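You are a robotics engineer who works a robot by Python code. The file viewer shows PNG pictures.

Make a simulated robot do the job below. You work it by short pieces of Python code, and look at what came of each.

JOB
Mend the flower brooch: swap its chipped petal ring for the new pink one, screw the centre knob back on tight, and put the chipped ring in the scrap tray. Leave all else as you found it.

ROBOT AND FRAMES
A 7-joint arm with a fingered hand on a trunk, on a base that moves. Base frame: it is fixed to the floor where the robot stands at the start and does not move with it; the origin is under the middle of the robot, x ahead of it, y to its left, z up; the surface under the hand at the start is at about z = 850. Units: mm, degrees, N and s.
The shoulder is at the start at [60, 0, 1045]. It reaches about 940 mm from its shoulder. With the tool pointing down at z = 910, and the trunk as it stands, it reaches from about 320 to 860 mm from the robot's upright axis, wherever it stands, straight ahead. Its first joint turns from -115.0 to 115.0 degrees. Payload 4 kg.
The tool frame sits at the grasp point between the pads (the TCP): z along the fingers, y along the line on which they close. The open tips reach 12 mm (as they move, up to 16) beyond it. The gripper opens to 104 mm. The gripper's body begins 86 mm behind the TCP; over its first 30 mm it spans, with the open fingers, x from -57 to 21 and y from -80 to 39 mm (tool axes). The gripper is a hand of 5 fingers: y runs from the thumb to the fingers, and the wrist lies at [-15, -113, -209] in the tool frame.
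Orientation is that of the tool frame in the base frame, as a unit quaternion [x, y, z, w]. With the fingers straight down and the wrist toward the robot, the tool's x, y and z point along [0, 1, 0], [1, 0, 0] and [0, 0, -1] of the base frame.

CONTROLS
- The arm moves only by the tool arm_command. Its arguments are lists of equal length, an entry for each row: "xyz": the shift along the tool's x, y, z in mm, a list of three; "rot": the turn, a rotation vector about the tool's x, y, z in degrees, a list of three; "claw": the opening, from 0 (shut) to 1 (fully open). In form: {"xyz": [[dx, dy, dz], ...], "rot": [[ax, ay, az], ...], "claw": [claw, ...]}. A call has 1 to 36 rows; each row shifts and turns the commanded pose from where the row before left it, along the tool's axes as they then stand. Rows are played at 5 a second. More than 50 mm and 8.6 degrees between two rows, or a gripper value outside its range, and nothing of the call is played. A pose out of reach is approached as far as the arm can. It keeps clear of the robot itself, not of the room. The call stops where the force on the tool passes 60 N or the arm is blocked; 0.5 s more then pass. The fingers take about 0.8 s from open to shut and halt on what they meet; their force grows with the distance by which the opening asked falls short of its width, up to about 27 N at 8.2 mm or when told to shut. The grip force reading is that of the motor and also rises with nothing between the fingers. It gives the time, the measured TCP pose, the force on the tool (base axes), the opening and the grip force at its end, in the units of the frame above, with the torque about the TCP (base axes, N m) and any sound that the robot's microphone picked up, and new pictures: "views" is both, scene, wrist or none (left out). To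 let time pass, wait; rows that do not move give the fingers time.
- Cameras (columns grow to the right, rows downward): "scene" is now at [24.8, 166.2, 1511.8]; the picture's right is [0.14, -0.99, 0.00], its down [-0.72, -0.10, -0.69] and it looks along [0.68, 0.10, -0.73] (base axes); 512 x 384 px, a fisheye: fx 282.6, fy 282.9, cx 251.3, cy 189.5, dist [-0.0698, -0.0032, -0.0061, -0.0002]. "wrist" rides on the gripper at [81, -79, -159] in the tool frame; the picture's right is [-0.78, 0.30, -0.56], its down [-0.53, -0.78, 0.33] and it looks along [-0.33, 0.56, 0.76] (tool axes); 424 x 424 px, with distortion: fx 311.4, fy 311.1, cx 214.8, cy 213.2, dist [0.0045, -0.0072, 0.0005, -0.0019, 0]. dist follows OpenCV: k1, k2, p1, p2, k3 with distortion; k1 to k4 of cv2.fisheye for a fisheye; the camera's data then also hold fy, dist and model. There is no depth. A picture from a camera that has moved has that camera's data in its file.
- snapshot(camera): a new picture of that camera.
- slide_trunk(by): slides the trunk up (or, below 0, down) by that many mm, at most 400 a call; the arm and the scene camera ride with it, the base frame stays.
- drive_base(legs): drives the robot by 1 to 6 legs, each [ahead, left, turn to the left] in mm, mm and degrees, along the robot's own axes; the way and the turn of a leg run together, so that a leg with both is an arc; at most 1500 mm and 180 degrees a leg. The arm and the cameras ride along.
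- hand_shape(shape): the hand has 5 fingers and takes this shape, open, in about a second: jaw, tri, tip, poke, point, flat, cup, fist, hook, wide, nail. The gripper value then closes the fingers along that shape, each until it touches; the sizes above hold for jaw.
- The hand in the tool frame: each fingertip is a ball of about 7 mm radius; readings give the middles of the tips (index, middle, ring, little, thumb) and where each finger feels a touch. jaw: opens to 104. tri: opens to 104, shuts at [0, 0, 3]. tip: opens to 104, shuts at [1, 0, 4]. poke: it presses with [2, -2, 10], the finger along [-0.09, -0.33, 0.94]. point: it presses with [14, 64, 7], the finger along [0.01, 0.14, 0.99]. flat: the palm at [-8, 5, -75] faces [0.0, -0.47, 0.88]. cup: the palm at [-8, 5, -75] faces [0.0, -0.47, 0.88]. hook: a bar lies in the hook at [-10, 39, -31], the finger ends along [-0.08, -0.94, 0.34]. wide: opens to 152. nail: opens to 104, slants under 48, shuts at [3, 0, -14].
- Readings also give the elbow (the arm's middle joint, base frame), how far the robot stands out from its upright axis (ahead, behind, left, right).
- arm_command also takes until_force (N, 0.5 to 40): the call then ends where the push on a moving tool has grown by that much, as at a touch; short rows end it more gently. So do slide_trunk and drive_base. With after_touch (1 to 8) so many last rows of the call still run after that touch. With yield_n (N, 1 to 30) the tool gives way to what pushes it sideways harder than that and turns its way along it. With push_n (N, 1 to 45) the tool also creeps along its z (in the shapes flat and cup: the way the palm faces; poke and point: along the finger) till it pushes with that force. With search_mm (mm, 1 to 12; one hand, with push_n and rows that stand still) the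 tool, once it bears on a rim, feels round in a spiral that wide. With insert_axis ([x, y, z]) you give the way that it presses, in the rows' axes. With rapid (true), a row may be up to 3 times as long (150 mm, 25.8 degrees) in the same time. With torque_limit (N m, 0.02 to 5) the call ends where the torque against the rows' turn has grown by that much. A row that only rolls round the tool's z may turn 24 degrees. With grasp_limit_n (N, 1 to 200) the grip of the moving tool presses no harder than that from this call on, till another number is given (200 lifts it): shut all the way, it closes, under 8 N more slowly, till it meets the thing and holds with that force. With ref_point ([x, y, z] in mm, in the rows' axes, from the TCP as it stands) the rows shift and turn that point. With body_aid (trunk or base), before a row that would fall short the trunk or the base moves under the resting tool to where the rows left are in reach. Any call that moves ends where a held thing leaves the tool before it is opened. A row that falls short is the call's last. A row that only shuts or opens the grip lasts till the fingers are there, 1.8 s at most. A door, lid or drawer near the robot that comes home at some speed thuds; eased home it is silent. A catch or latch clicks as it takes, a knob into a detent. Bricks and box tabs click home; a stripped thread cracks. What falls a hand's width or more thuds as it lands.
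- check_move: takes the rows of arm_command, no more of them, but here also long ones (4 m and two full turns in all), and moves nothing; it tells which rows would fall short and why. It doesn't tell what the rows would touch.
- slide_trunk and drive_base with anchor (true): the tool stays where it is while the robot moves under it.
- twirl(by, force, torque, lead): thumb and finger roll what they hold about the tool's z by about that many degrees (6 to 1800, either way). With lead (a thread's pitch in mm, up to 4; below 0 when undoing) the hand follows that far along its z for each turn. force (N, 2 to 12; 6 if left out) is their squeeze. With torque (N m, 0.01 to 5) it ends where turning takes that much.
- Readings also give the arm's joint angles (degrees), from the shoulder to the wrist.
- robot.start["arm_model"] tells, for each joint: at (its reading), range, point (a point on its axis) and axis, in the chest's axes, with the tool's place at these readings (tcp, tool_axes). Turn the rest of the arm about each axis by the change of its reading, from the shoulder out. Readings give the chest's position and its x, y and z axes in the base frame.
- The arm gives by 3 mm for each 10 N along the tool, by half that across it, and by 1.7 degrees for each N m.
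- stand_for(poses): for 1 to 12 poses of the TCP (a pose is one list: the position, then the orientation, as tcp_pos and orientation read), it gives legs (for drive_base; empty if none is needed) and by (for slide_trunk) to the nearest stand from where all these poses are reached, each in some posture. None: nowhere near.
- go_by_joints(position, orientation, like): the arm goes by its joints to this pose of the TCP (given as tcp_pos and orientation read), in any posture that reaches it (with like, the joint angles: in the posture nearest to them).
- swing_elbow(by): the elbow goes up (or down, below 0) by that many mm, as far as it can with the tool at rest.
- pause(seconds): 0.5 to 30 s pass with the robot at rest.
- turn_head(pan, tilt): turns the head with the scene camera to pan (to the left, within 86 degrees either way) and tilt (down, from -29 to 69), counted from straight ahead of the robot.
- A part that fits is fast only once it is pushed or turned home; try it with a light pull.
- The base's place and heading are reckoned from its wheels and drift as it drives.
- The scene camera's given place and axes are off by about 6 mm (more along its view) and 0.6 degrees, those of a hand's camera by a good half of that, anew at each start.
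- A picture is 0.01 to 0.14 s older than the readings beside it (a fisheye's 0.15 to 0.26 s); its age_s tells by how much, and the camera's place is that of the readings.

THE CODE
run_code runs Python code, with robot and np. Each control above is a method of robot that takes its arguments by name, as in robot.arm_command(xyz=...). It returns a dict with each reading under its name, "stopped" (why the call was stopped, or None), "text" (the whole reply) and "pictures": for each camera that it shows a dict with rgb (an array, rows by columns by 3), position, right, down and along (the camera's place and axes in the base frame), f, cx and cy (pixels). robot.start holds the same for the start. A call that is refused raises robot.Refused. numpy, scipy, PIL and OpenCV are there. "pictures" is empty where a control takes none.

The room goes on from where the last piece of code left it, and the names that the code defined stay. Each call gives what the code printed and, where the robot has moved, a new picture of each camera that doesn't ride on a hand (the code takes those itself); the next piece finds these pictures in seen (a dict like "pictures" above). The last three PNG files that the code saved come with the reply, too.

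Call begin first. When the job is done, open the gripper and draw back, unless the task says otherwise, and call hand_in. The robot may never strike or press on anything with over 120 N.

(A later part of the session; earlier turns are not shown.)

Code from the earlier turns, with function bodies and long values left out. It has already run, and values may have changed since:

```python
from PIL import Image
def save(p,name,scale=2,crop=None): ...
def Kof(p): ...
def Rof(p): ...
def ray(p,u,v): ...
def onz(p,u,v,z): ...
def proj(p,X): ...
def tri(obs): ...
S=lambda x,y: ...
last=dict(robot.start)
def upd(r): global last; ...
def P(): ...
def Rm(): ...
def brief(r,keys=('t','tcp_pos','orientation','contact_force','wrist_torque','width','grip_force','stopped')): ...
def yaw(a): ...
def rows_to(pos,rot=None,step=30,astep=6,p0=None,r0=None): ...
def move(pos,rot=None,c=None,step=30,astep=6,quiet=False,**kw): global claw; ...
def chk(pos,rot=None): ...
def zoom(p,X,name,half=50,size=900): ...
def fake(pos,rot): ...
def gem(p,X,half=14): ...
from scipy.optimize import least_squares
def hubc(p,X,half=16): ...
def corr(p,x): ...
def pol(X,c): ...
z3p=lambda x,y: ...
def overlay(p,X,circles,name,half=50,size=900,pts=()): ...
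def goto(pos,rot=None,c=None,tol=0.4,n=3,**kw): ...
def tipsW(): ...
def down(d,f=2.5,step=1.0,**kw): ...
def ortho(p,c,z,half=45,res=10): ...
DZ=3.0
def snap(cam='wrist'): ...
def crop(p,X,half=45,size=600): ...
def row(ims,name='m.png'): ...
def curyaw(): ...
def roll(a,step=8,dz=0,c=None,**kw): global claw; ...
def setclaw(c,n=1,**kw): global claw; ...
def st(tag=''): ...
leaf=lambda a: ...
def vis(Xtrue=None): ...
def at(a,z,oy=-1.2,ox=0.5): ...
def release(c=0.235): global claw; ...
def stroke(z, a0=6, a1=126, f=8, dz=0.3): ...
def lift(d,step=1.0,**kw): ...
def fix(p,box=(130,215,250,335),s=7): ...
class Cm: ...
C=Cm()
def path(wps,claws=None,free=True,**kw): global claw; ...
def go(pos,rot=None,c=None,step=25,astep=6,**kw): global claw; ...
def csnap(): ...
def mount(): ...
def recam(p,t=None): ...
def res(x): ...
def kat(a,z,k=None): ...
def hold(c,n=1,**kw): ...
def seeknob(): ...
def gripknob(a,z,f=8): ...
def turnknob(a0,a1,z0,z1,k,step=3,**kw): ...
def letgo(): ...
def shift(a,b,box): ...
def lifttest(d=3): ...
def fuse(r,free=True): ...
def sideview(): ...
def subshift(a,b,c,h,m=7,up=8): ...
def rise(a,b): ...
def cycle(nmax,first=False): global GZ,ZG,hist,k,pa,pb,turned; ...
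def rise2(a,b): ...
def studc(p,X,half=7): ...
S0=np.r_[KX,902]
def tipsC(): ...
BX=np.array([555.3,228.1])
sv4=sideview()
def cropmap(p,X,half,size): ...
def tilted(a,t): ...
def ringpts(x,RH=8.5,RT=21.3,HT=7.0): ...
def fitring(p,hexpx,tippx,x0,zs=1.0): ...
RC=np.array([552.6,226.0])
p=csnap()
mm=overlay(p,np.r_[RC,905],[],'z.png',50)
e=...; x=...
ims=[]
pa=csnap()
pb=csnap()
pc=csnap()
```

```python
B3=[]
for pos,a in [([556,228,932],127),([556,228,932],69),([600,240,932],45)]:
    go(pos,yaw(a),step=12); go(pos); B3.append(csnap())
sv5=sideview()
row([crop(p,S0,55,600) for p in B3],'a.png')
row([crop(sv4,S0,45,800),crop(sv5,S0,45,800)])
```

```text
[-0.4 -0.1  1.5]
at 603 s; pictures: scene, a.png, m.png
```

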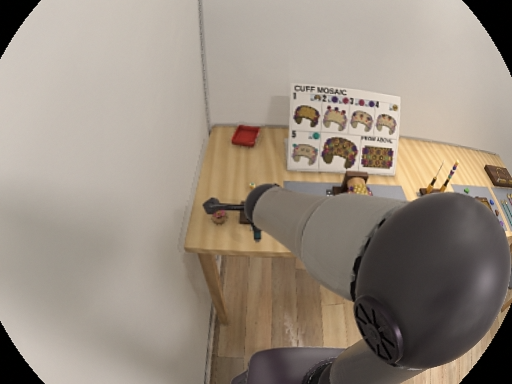

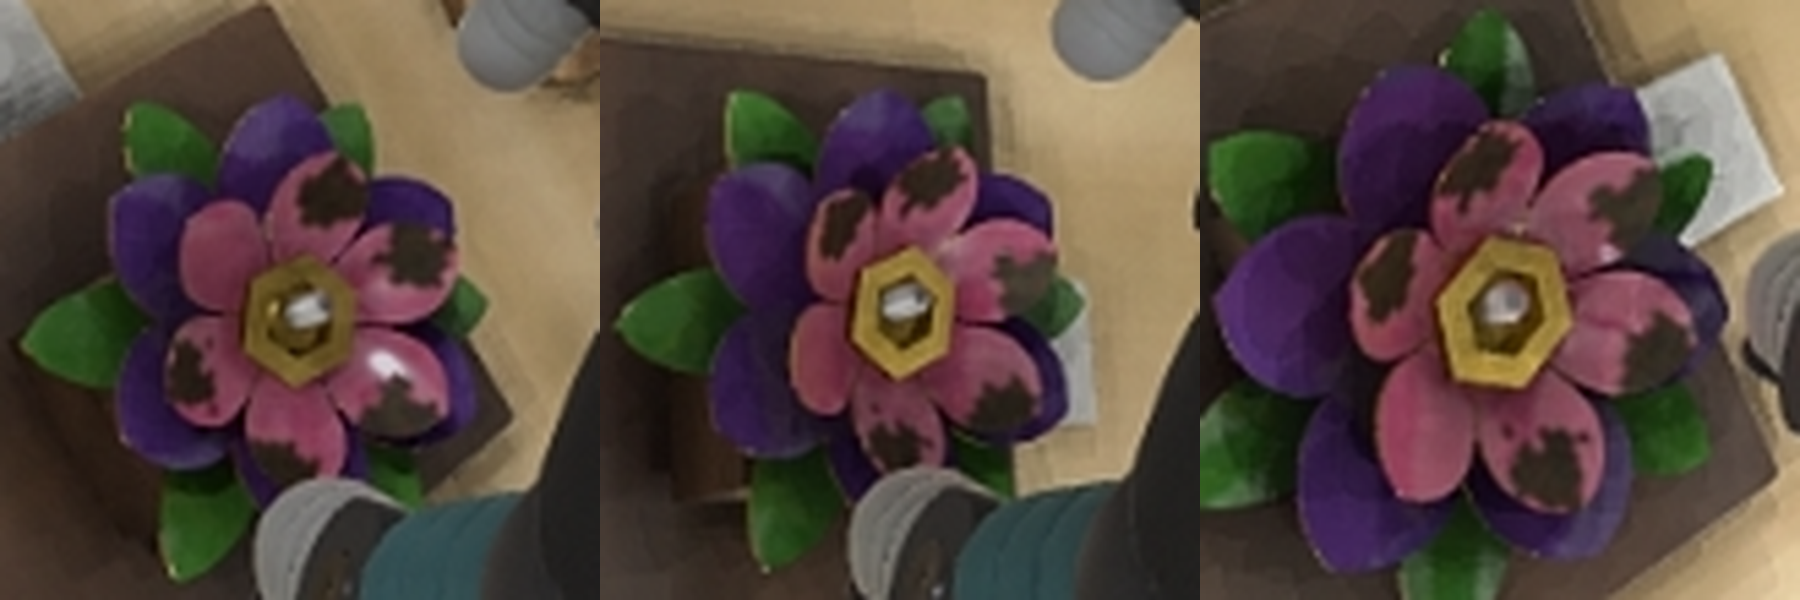

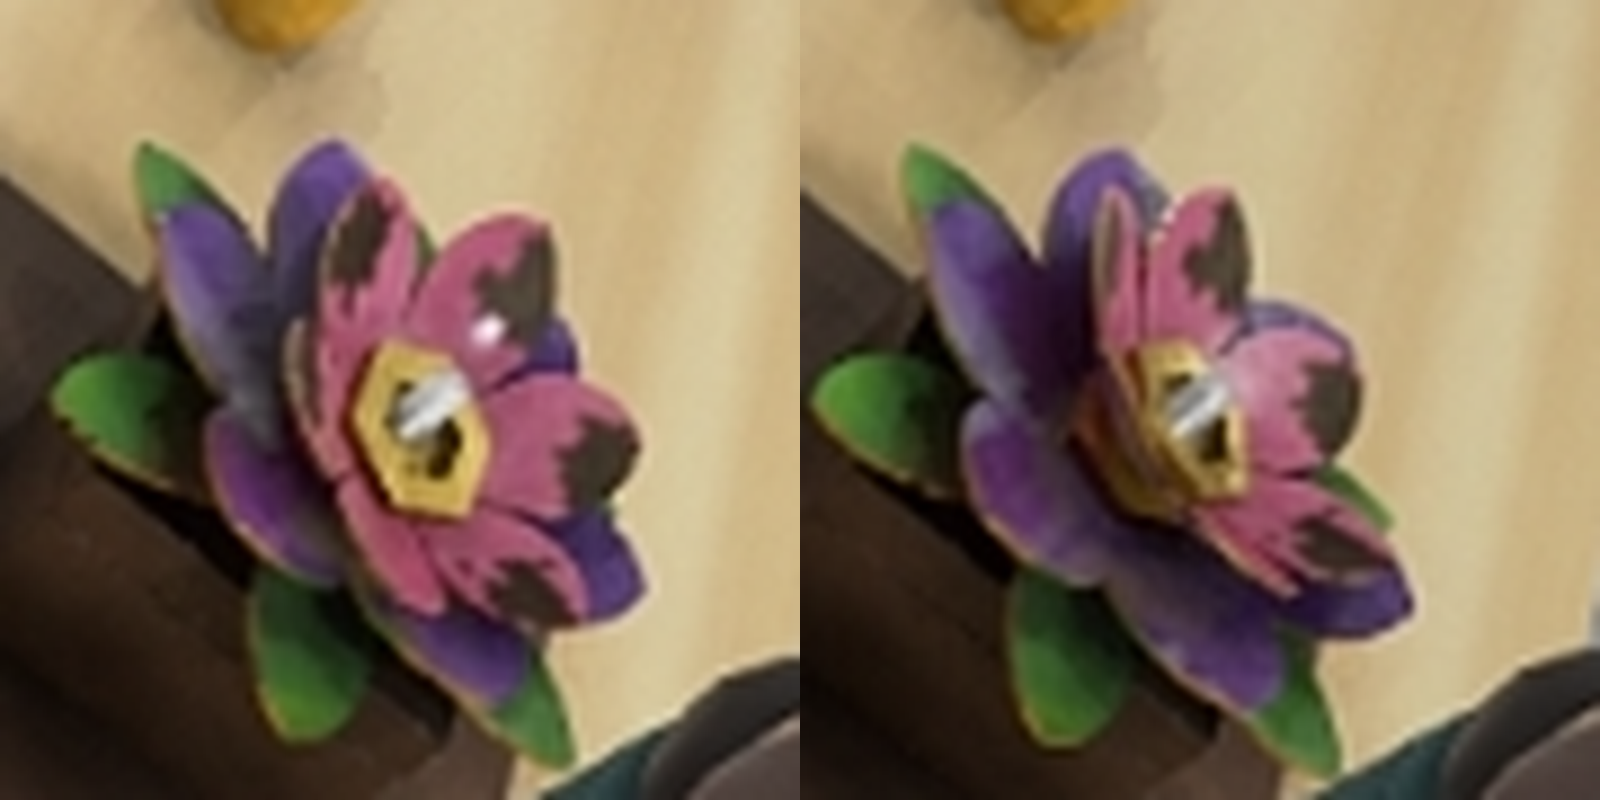

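```python
def fitmulti(views,x0,anchor):
    # views: (p, hexpx, tippx, anchor px)
    def res(x):
        h,t=ringpts(x); o=[]
        for p,hexpx,tippx,an in views:
            off=np.array(an)-proj(p,anchor)[0] if an is not None else np.zeros(2)
            for q,M,w in ((hexpx,h,2),(tippx,t,1)):
                pr=proj(p,M)+off
                for uv in q:
                    d=pr-np.array(uv); o+=list(w*d[np.argmin((d**2).sum(1))])
        return o
    s=least_squares(res,x0,loss='soft_l1'); return s.x,np.abs(s.fun).max(),np.sqrt((s.fun**2).mean())
m0,m1,m2=[cropmap(p,S0,55,600) for p in B3]; m4=cropmap(sv5,S0,45,800)
A=lambda m,l:[m(*q) for q in l]
views=[(B3[0],A(m0,[(305,253),(357,287),(352,355),(295,387),(243,350),(250,285)]),A(m0,[(338,150),(458,245),(440,420),(180,400),(195,212)]),m0(322,303)),
(B3[1],A(m1,[(315,245),(355,287),(345,350),(297,381),(252,340),(262,270)]),A(m1,[(355,147),(455,250),(428,422),(250,190)]),m1(320,295)),
(B3[2],A(m2,[(290,235),(355,247),(376,320),(328,388),(258,380),(235,305)]),A(m2,[(310,120),(457,165),(490,355),(368,510),(210,495)]),m2(310,292)),
(sv5,[],A(m4,[(310,187),(428,190),(560,378),(600,568),(492,597)]),m4(412,388))]
print(tri([(v[0],*v[3]) for v in views]))
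STUD=np.r_[BX,905.]
x,e,rms=fitmulti(views,np.array([555,227,901.5,22,15,10]),STUD); print(x,e,rms); h,t=ringpts(x); print(t); print([pol(q,x[:2]) for q in t])
```

```text
(array([555.16, 227.68, 904.03]), [0.51, 0.81, 0.25, 1.02])
[555.67 226.34 901.15  29.7    9.85   8.92] 3.4744030300710733 1.315850826221532
[[575.17 235.79 906.91]
 [557.15 246.14 911.58]
 [538.73 235.49 912.64]
 [538.33 214.5  909.02]
 [556.36 204.16 904.35]
 [574.78 214.81 903.3 ]]
['r 21.7 ang 25.9 z 906.9', 'r 19.8 ang 85.7 z 911.6', 'r 19.3 ang 151.6 z 912.6', 'r 21.0 ang -145.7 z 909.0', 'r 22.2 ang -88.2 z 904.4', 'r 22.3 ang -31.1 z 903.3']
at 603 s; pictures: none, as the robot has not moved
```

```python
go([470,200,980],yaw(40))
r=upd(robot.hand_shape(shape='nail')); claw=1.0
ims=[]
for c in (0.5,0.42,0.34,0.25):
    hold(c,1,grasp_limit_n=200); print(c,last['width'],last['fingertips'][0],last['fingertips'][4]); ims.append(fix(csnap(),(140,190,290,370),3))
row(ims)
go([470,200,980],yaw(100),c=0.4); 
save(snap('scene'),'s.png',10,(220,140,310,230))
```

```text
0.5 52.5 [0.3, 33.5, -11.1] [-0.3, -33.9, -11.7]
0.42 42.4 [1.6, 28.4, -13.4] [1.1, -28.6, -14.2]
0.34 35.3 [2.0, 24.4, -12.6] [1.5, -26.7, -14.9]
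0.25 25.6 [3.3, 18.3, -12.6] [2.2, -20.5, -15.5]
at 614 s; pictures: scene, m.png, s.png
```

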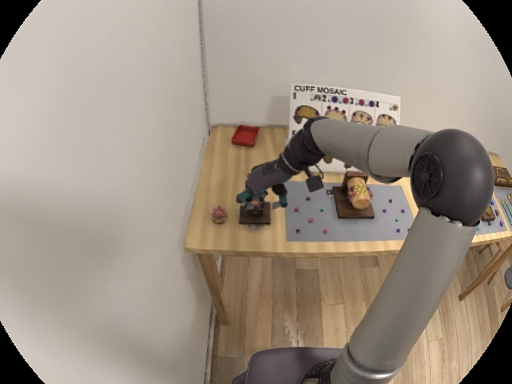

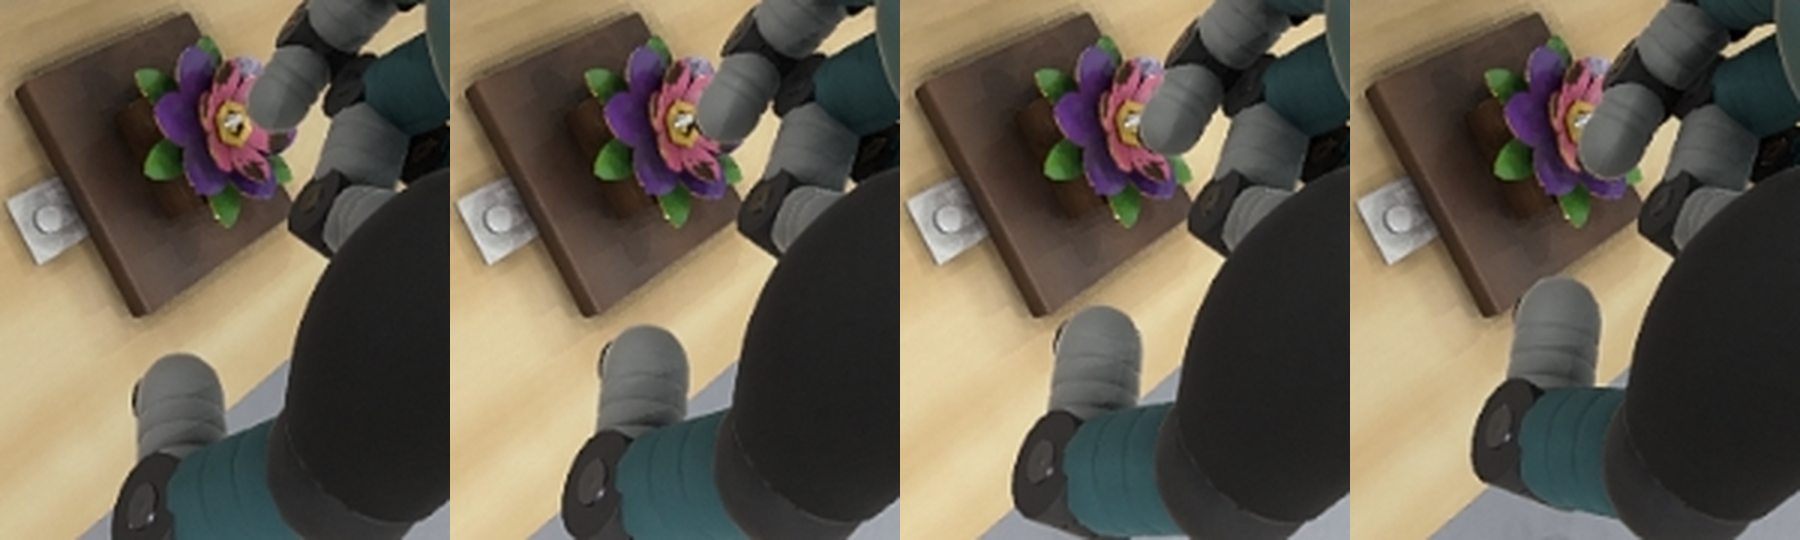

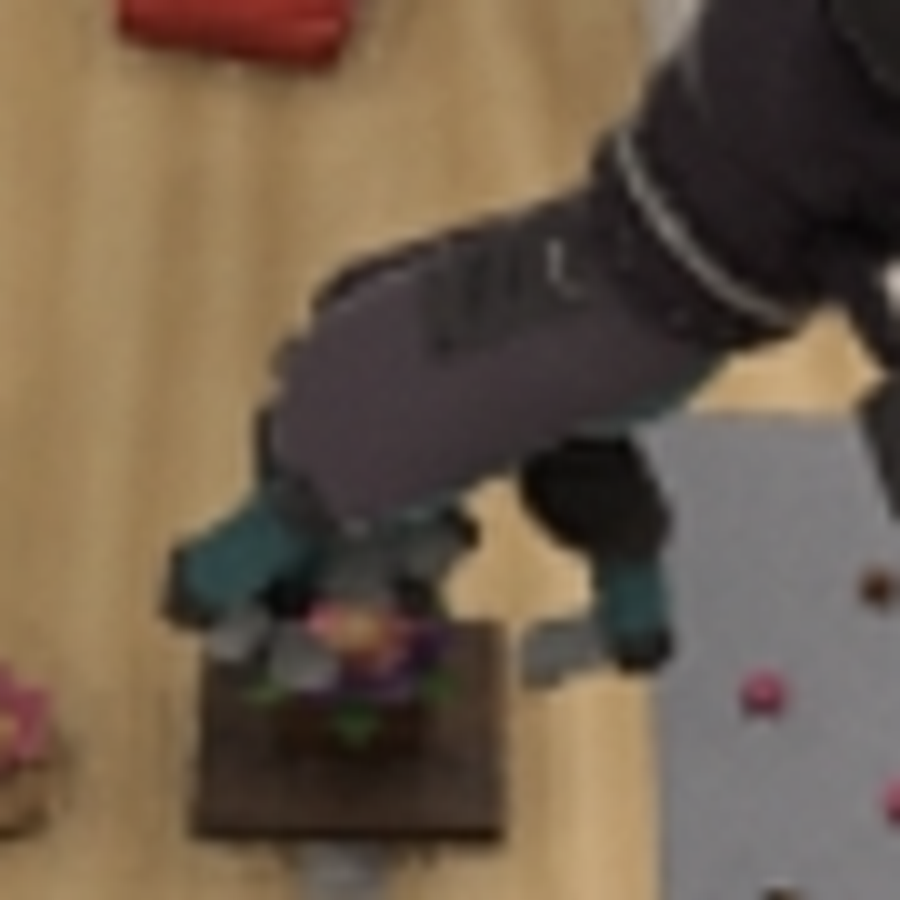

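```python
r=upd(robot.hand_shape(shape='tip')); claw=1.0; hold(0.46,1)
PKX=np.array([523.5,330.7]); PH=np.r_[PKX,872.6]
go(np.r_[PKX,970],yaw(96),step=20)
N=[]
for a in (130,96,60,25):
    go(np.r_[PKX,940] if a==130 else np.r_[PKX,912],yaw(a),step=10); go(np.r_[PKX,915]); go(np.r_[PKX,912]); N.append(csnap()); print(C.e,last['elbow'])
ob=[(p,*hubc(p,PH,15)) for p in N]; print(tri(ob))
row([crop(p,PH+[0,0,3],40,480) for p in N])
```

```text
[-1.3 -1.7 -0.1] [337.1, 68.3, 1250.0]
[ 0.9 -0.2  0.8] [296.2, 47.4, 1298.2]
[ 1.7 -0.3 -0.1] [246.2, 73.2, 1333.6]
[ 0.3 -0.1 -0.5] [167.7, 169.7, 1335.5]
(array([523.69, 329.38, 874.07]), [1.33, 0.76, 0.59, 0.21])
at 632 s; pictures: scene, m.png
```

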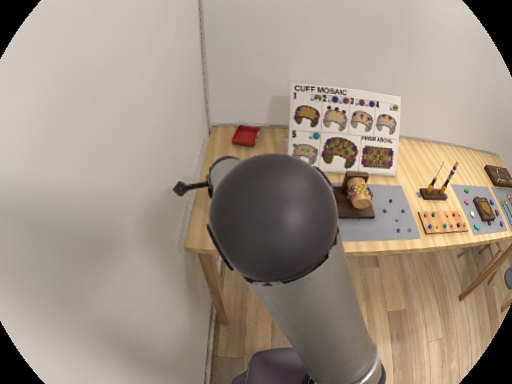

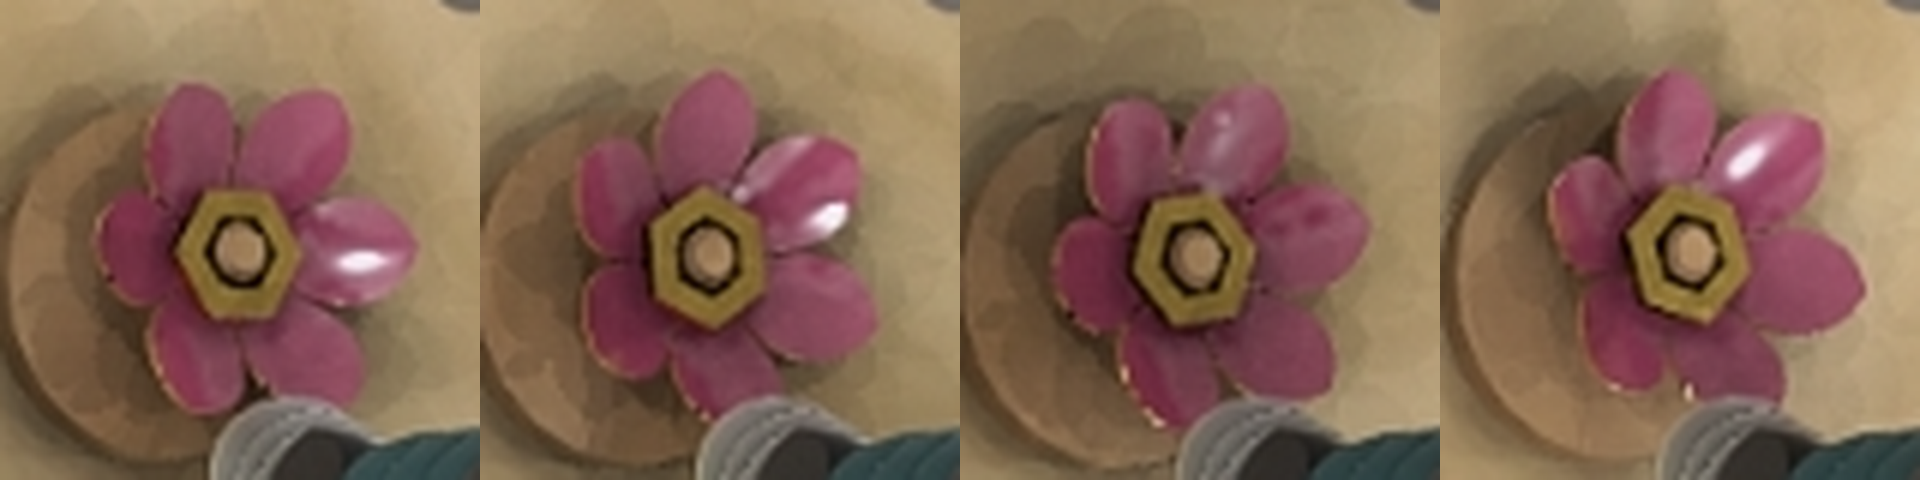

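```python
CAMT=np.array([81.2-0.6,-78.7+0.3,-159-DZ])
ms=[cropmap(p,PH+[0,0,3],40,480) for p in N]
views=[(recam(N[0]),A(ms[0],[(205,190),(272,188),(302,255),(272,320),(205,320),(175,255)]),A(ms[0],[(185,84),(338,95),(418,245),(95,245),(185,410)]),None),
(recam(N[1]),A(ms[1],[(230,182),(287,218),(287,292),(235,332),(172,297),(168,220)]),A(ms[1],[(236,70),(376,152),(396,330),(108,152)]),None),
(recam(N[2]),A(ms[2],[(192,198),(262,192),(297,252),(277,320),(210,328),(173,268)]),A(ms[2],[(305,86),(410,232),(360,392),(158,102),(92,272)]),None),
(recam(N[3]),A(ms[3],[(228,182),(292,197),(313,268),(272,324),(205,308),(186,238)]),A(ms[3],[(233,70),(382,126),(426,290),(125,175)]),None)]
for v in views: print(fitring(v[0],v[1],v[2],np.array([523.5,330,872.8,6,0,0]),0.3))
x,e,rms=fitmulti(views,np.array([523.5,330,872.8,6,0,0]),None); print(x,e,rms)
```

```text
(array([524.49, 330.82, 872.82,   6.32,   1.96,   2.18]), np.float64(1.569862558951968))
(array([523.46, 329.23, 872.81,   4.09,   2.09,  -2.2 ]), np.float64(1.5865237393543055))
(array([523.42, 329.14, 872.79,   3.38,  -0.  ,  -0.97]), np.float64(1.845213128094798))
(array([524.37, 329.13, 872.85,   6.96,   0.82,   1.16]), np.float64(2.645546589940011))
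[523.76 329.32 873.32   5.4    0.39   1.04] 4.337354386995685 1.5860004234754745
at 632 s; pictures: none, as the robot has not moved
```

```python
PKX=np.array([523.7,329.5]); PH=np.r_[PKX,873.]
go(np.r_[PKX,912],tilted(95.4,-1.2),c=0.42); go(np.r_[PKX,900],step=4); go(np.r_[PKX,893],step=3)
p=csnap(); h=onz(p,*hubc(p,PH,15),873); print('hub',h,C.e)
r=go(np.r_[h[:2],880.2],step=1,until_force=2.5); st('low'); pa=csnap(); print('hub',onz(pa,*hubc(pa,PH,15),873),C.e)
ims=[pa]
if not r['stopped']:
    for c in (0.38,0.34,0.30):
        hold(c,3,grasp_limit_n=2); st(str(c)); ims.append(csnap())
row([fix(q,(145,225,255,335),4) for q in ims])
```

```text
hub [523.77 329.57 873.  ] [0.  0.6 0. ]
low t 639.9 p [522.9 329.9 880.6] yaw 95.4 F [0.2, 0.6, 0.5] T [-0.04, 0.03, 0.01] w 44.2 g 0.0 tips [0.4, 29.0, 3.9] [0.9, -29.1, 3.2] touch []  
hub [523.97 329.04 873.  ] [-0.87  0.33  0.4 ]
0.38 t 640.9 p [522.8 329.9 880.4] yaw 95.4 F [-0.4, -0.3, -0.8] T [-0.01, -0.01, -0.02] w 39.2 g 0.0 tips [-0.1, 25.9, 3.5] [-0.6, -26.1, 3.0] touch []  
0.34 t 642.0 p [522.8 329.9 880.4] yaw 95.4 F [-0.1, -0.2, 0.0] T [0.03, 0.03, -0.01] w 35.8 g 0.0 tips [-0.2, 24.9, 3.6] [0.1, -24.8, 2.9] touch []  
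0.3 t 643.5 p [522.8 329.9 880.6] yaw 95.4 F [0.7, -0.7, 0.7] T [0.02, 0.0, -0.01] w 30.5 g 0.4 tips [-0.5, 23.8, 3.2] [0.2, -22.9, 2.8] touch [[1.2, 17.0, 4.1], [1.0, -17.2, 2.7]]
at 644 s; pictures: scene, m.png
```

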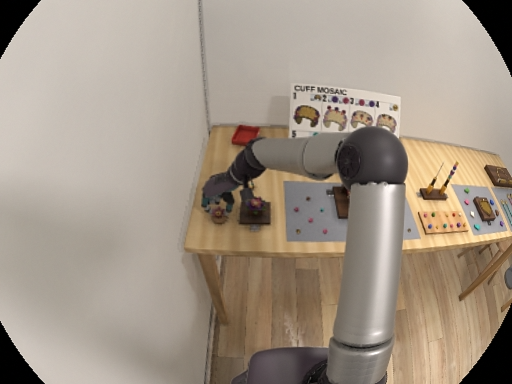

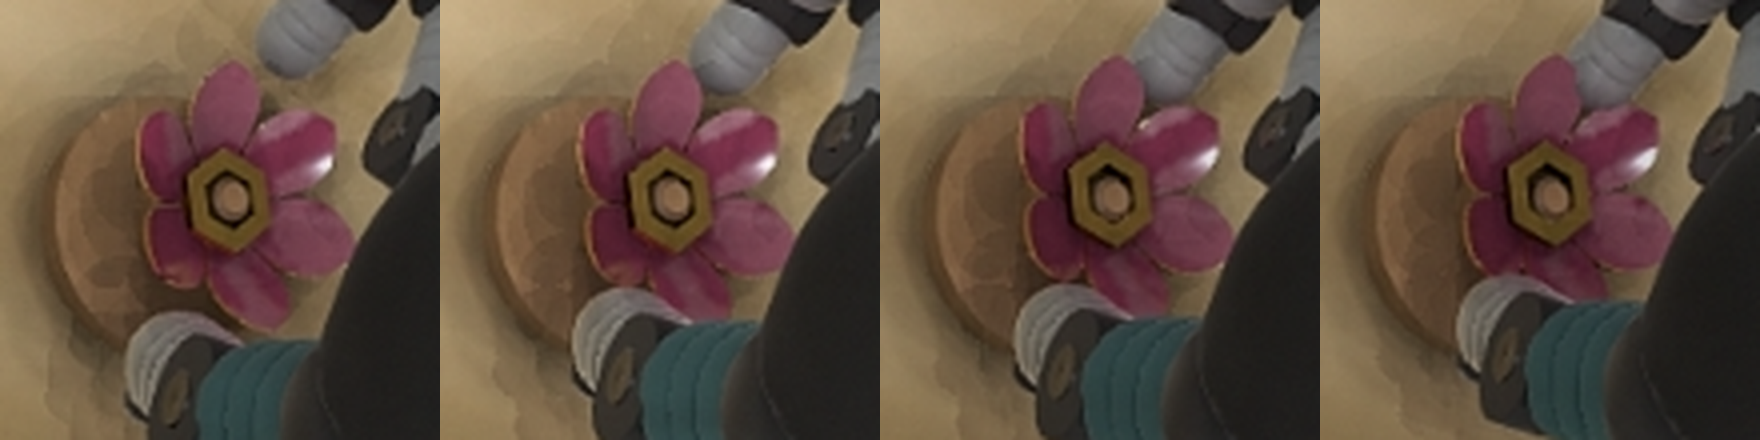

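```python
ims=[]
hold(0.265,3,grasp_limit_n=2); st('sq'); ims.append(csnap())
go(C.p+[0,0,2.5],step=0.5,free=False); st('up'); ims.append(csnap())
for i in range(2):
    upd(robot.pause(seconds=5)); st('wait'); ims.append(csnap())
row([fix(q,(145,225,255,335),4) for q in ims])
```

```text
sq t 644.3 p [522.8 329.9 880.4] yaw 95.4 F [-0.5, -0.2, 0.4] T [0.0, 0.0, 0.0] w 31.6 g 2.1 tips [-0.6, 22.1, 3.6] [0.2, -22.9, 2.8] touch [[0.3, 16.6, 3.6], [1.5, -17.5, 3.7]]  
up t 645.5 p [524.1 329.1 881.6] yaw 95.4 F [0.7, 0.1, 1.3] T [0.0, 0.0, 0.01] w 31.6 g 2.0 tips [-0.6, 22.1, 3.6] [0.2, -22.9, 2.8] touch [[-0.4, 17.3, 3.4], [0.4, -16.8, 3.4]]  
wait t 650.5 p [524.1 329.  882. ] yaw 95.4 F [0.3, -0.3, -0.4] T [0.04, -0.03, -0.02] w 31.6 g 1.6 tips [-0.6, 22.1, 3.6] [0.2, -22.9, 2.8] touch [[0.2, 16.7, 3.7], [0.3, -17.1, 2.7]]  
wait t 655.5 p [524.1 329.  882. ] yaw 95.4 F [-0.4, 0.3, -1.1] T [0.01, 0.0, -0.02] w 31.6 g 2.1 tips [-0.6, 22.1, 3.6] [0.2, -22.9, 2.8] touch [[-0.5, 16.8, 3.9], [1.2, -17.0, 3.1]]
at 656 s; pictures: scene, m.png
```

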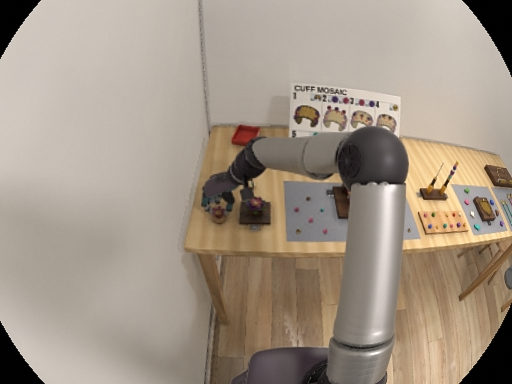

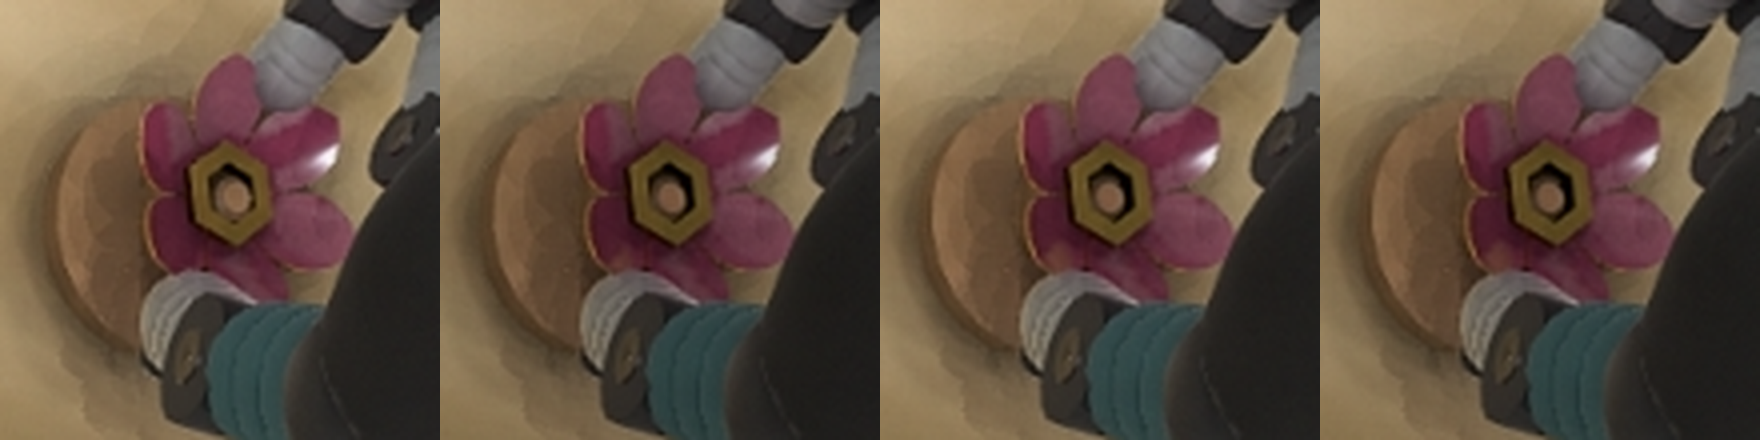

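```python
pheld0=ims[-1]
go(C.p-[0,0,2.5],step=0.5,free=False); hold(0.34,2); hold(0.38,1); base=C.p.copy()
ims=[]
for dz in (2.0,3.2):
    go(base+[0,0,dz],step=1,free=False)
    for c in (0.34,0.30,0.265): hold(c,3,grasp_limit_n=2)
    st('sq %.1f'%dz); ims.append(csnap())
    r=go(C.p+[0,0,2.5],step=0.5,free=False); upd(robot.pause(seconds=4)); st('up'); ims.append(csnap())
    if r['stopped']: break
    go(C.p-[0,0,2.5],step=0.5,free=False); hold(0.32,2); hold(0.38,1)
row([fix(q,(145,225,255,335),4) for q in ims])
```

```text
sq 2.0 t 661.7 p [523.9 329.3 881.5] yaw 95.4 F [-0.6, 0.1, 0.0] T [-0.01, 0.0, -0.03] w 33.9 g 2.1 tips [-0.4, 22.0, 4.3] [0.2, -23.2, 1.9] touch [[-0.9, 16.2, 5.4], [0.2, -18.1, 4.1]]  
up t 666.8 p [524.  328.6 885.2] yaw 95.4 F [-0.1, 0.4, -0.6] T [0.01, -0.02, -0.02] w 33.9 g 1.5 tips [-0.4, 22.0, 4.3] [0.2, -23.2, 1.9] touch [[0.4, 16.8, 5.0], [-0.5, -16.7, 3.3]]  
sq 3.2 t 673.7 p [523.3 329.5 883. ] yaw 95.4 F [0.4, -0.1, 1.0] T [0.01, -0.04, -0.01] w 27.8 g 0.0 tips [0.0, 22.3, 4.9] [0.1, -23.9, 2.7] touch [[0.1, 16.4, 6.7], [-0.3, -18.1, 4.9]]  
up t 679.0 p [523.8 329.8 884.4] yaw 95.4 F [-1.0, -0.2, 0.7] T [-0.01, 0.0, -0.01] w 24.1 g 0.1 tips [-0.2, 22.6, 5.0] [0.1, -23.1, 4.1] touch []
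at 682 s; pictures: scene, m.png
```

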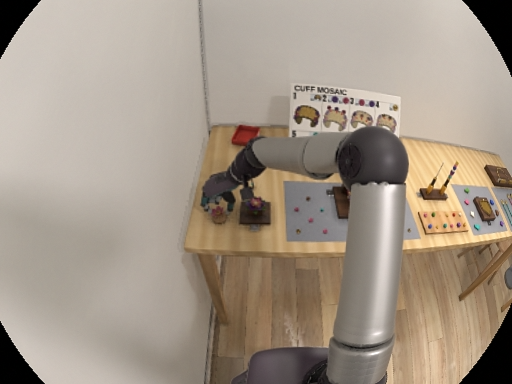

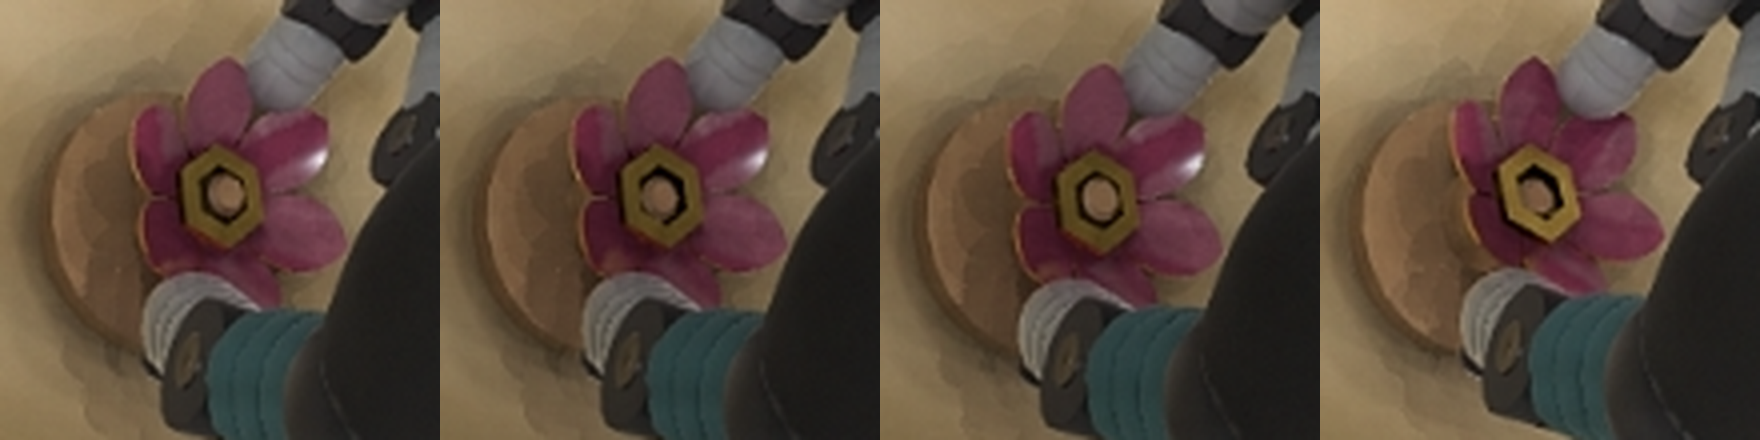

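```python
pa=csnap()
go(np.r_[PKX,900],yaw(95.4),step=3); go(np.r_[PKX,912]); pb=csnap()
row([fix(pa,(145,225,255,335),5),crop(pb,PH+[0,0,3],40,550),crop(N[1],PH+[0,0,3],40,550)])
```

```text
at 685 s; pictures: scene, m.png
```

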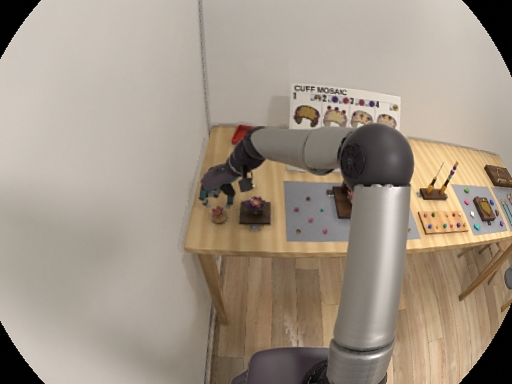

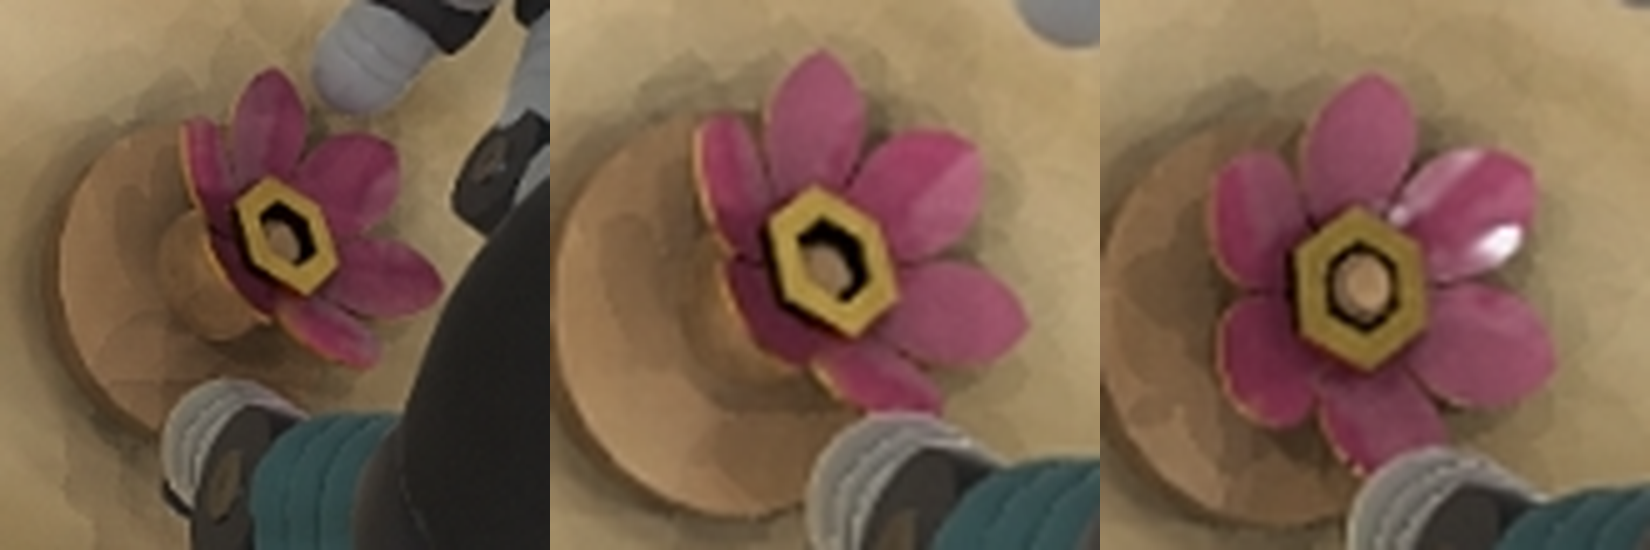

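```python
N2=[]
for a in (140,96,55):
    go(np.r_[PKX,915],yaw(a),step=10,c=0.55); go(np.r_[PKX,912]); go(np.r_[PKX,909]); N2.append(csnap()); print(C.e)
row([crop(p,PH+[0,0,4],40,640) for p in N2])
```

```text
[-0.4  0.3  1.2]
[-1.   0.2  0.4]
[ 1.   1.5 -1.3]
at 695 s; pictures: scene, m.png
```

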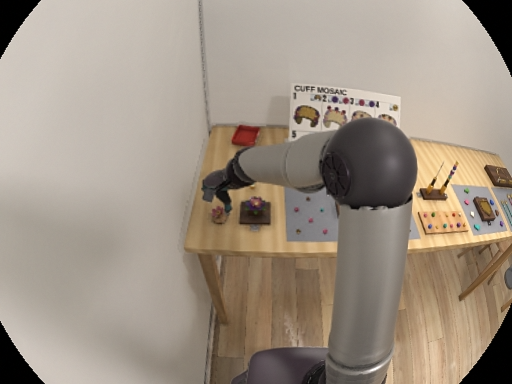

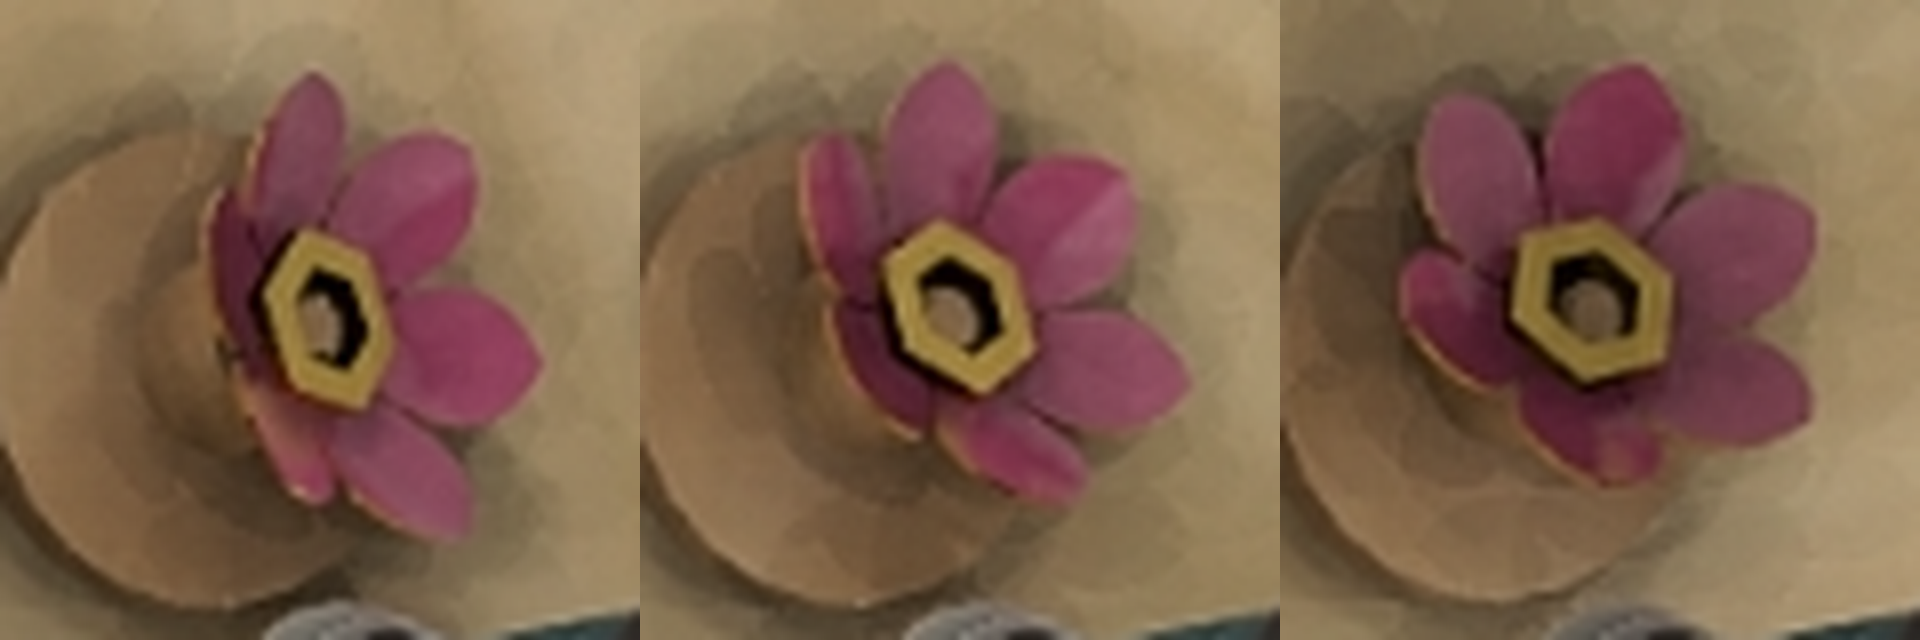

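```python
viewsL=views
ms=[cropmap(p,PH+[0,0,4],40,640) for p in N2]
viewsT=[(N2[0],A(ms[0],[(300,228),(362,247),(396,335),(364,410),(297,393),(263,300)]),A(ms[0],[(314,70),(466,143),(544,364),(463,542),(322,503),(222,187)]),None),
(N2[1],A(ms[1],[(301,218),(374,257),(397,345),(345,396),(268,356),(244,264)]),A(ms[1],[(310,60),(488,172),(553,381),(436,500),(182,133)]),None),
(N2[2],A(ms[2],[(320,218),(393,272),(388,356),(307,385),(230,320),(240,232)]),A(ms[2],[(362,64),(535,220),(528,418),(165,97),(120,290)]),None)]
def fitall(sets,x0s,mp0,fixmp=False,so=0.7):
    nv=sum(len(s) for s in sets)
    def res(y):
        o=[];j=0; mp=y[:3]; off=y[3+6*len(sets):].reshape(-1,3)
        for i,s in enumerate(sets):
            h,t=ringpts(y[3+6*i:9+6*i],*mp)
            for p,hexpx,tippx,an in s:
                for q,M,w in ((hexpx,h,2.5),(tippx,t,1.2)):
                    pr=proj(p,M+off[j])
                    for uv in q:
                        d=pr-np.array(uv); o+=list(w*d[np.argmin((d**2).sum(1))])
                j+=1
        return np.r_[o,off.ravel()/so,(mp-mp0)/(0.001 if fixmp else 1)]
    s=least_squares(res,np.r_[mp0,np.concatenate(x0s),np.zeros(3*nv)],loss='soft_l1')
    return s.x[:3],s.x[3:3+6*len(sets)].reshape(-1,6),s.x[3+6*len(sets):].reshape(-1,3),np.sqrt((s.fun**2).mean())
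MP,xs,offs,rms=fitall([viewsL,viewsT],[np.array([523.7,329.3,873.3,5.4,0,0]),np.array([524.5,330,876,8,-12,14])],np.array([8.5,21.3,7.0]))
print(MP,xs,offs,rms); xT=xs[1]; print(ringpts(xT,*MP)[1])
```

```text
[ 8.71 21.08  6.95] [[523.58 329.31 873.69   5.38   0.64   1.2 ]
 [523.79 332.08 874.86   6.3  -19.13   0.53]] [[ 0.85  0.74  0.38]
 [-0.44 -0.42 -0.19]
 [-0.51 -0.19 -0.3 ]
 [ 0.26  0.03  0.12]
 [-0.28 -0.1  -0.01]
 [-0.19 -0.13 -0.25]
 [ 0.57  0.24  0.27]] 1.1737177953578566
[[544.8  336.51 880.47]
 [532.3  352.59 875.02]
 [511.34 350.43 875.97]
 [502.9  332.2  882.37]
 [515.41 316.13 887.83]
 [536.36 318.29 886.88]]
at 695 s; pictures: none, as the robot has not moved
```

```python
go(np.r_[PKX,912],yaw(96),c=0.62); st()
IX=np.array([0.2,last['fingertips'][0][1],3.9])
def byindex(pt,a): return np.array(pt,float)-yaw(a).apply(IX)
print(byindex([521,359,872],96))
go(byindex([521,359.5,895],96),step=5); r=go(byindex([521,359.5,872],96),step=1.5,until_force=2.5); st()
ims=[csnap()]
if not r['stopped']:
  for y in (356.5,355.3,354.2):
    go(byindex([521.2,y,872],96),step=0.4,free=False); st(); ims.append(csnap())
row([crop(q,PH+[0,5,3],50,480) for q in ims])
```

```text
t 697.1 p [524.  328.7 912.9] yaw 95.8 F [-1.0, -1.2, -0.7] T [-0.04, 0.0, 0.01] w 63.1 g 0.1 tips [-0.3, 38.6, 4.9] [-0.6, -40.1, 2.3] touch []  
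[525.23 320.63 875.9 ]
 t 702.0 p [524.6 320.3 875.7] yaw 95.8 F [-0.1, 0.1, 0.2] T [-0.02, -0.01, 0.0] w 63.1 g 0.0 tips [-0.3, 38.6, 4.9] [-0.6, -40.1, 2.3] touch []  
 t 703.6 p [524.7 318.1 876. ] yaw 95.8 F [0.4, -0.4, 0.5] T [0.04, 0.04, 0.01] w 63.1 g 0.1 tips [-0.3, 38.6, 4.9] [-0.6, -40.1, 2.3] touch []  
 t 704.6 p [524.9 315.5 877.8] yaw 95.8 F [0.8, -0.3, -0.3] T [0.01, 0.01, 0.01] w 63.1 g 0.0 tips [-0.3, 38.6, 4.9] [-0.6, -40.1, 2.3] touch []  
 t 705.4 p [523.5 316.1 875.9] yaw 95.8 F [0.0, -0.7, -0.7] T [0.02, 0.01, 0.01] w 63.0 g 0.1 tips [-0.3, 38.6, 4.9] [-0.6, -40.1, 2.3] touch []
at 705 s; pictures: scene, m.png
```

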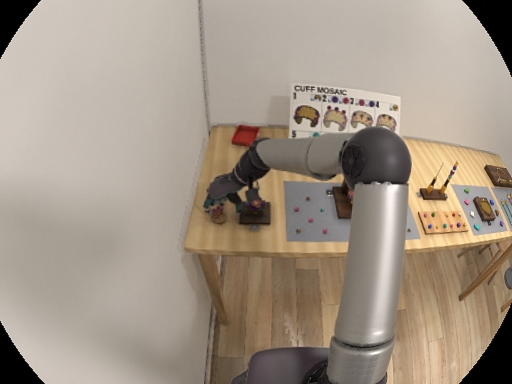

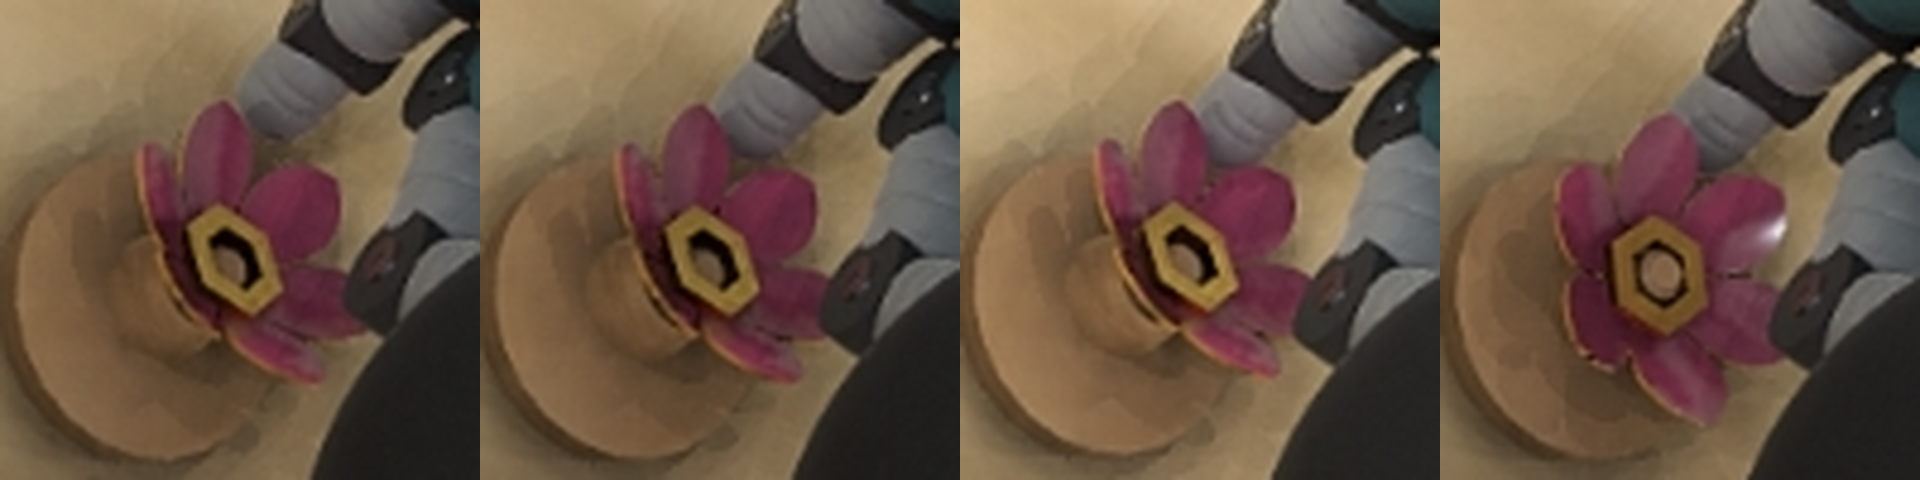

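```python
go(byindex([521,361.5,872],96),step=1.5); go(C.p+[0,0,30],step=4); go(np.r_[PKX,940],c=0.5,step=10)
B4=[]
for a in (130,95,60,25):
    go(np.r_[BX,942],yaw(a),step=12); go(np.r_[BX,939]); go(np.r_[BX,936]); B4.append(csnap()); print(C.e)
Image.fromarray(np.vstack([np.hstack([crop(p,S0,40,640) for p in B4[:2]]),np.hstack([crop(p,S0,40,640) for p in B4[2:]])])).save('m.png')
```

```text
[-0.2  1.8  0.5]
[-1.5 -1.3  0.3]
[ 0.1 -0.7  0. ]
[0.2 0.4 0.6]
at 723 s; pictures: scene, m.png
```

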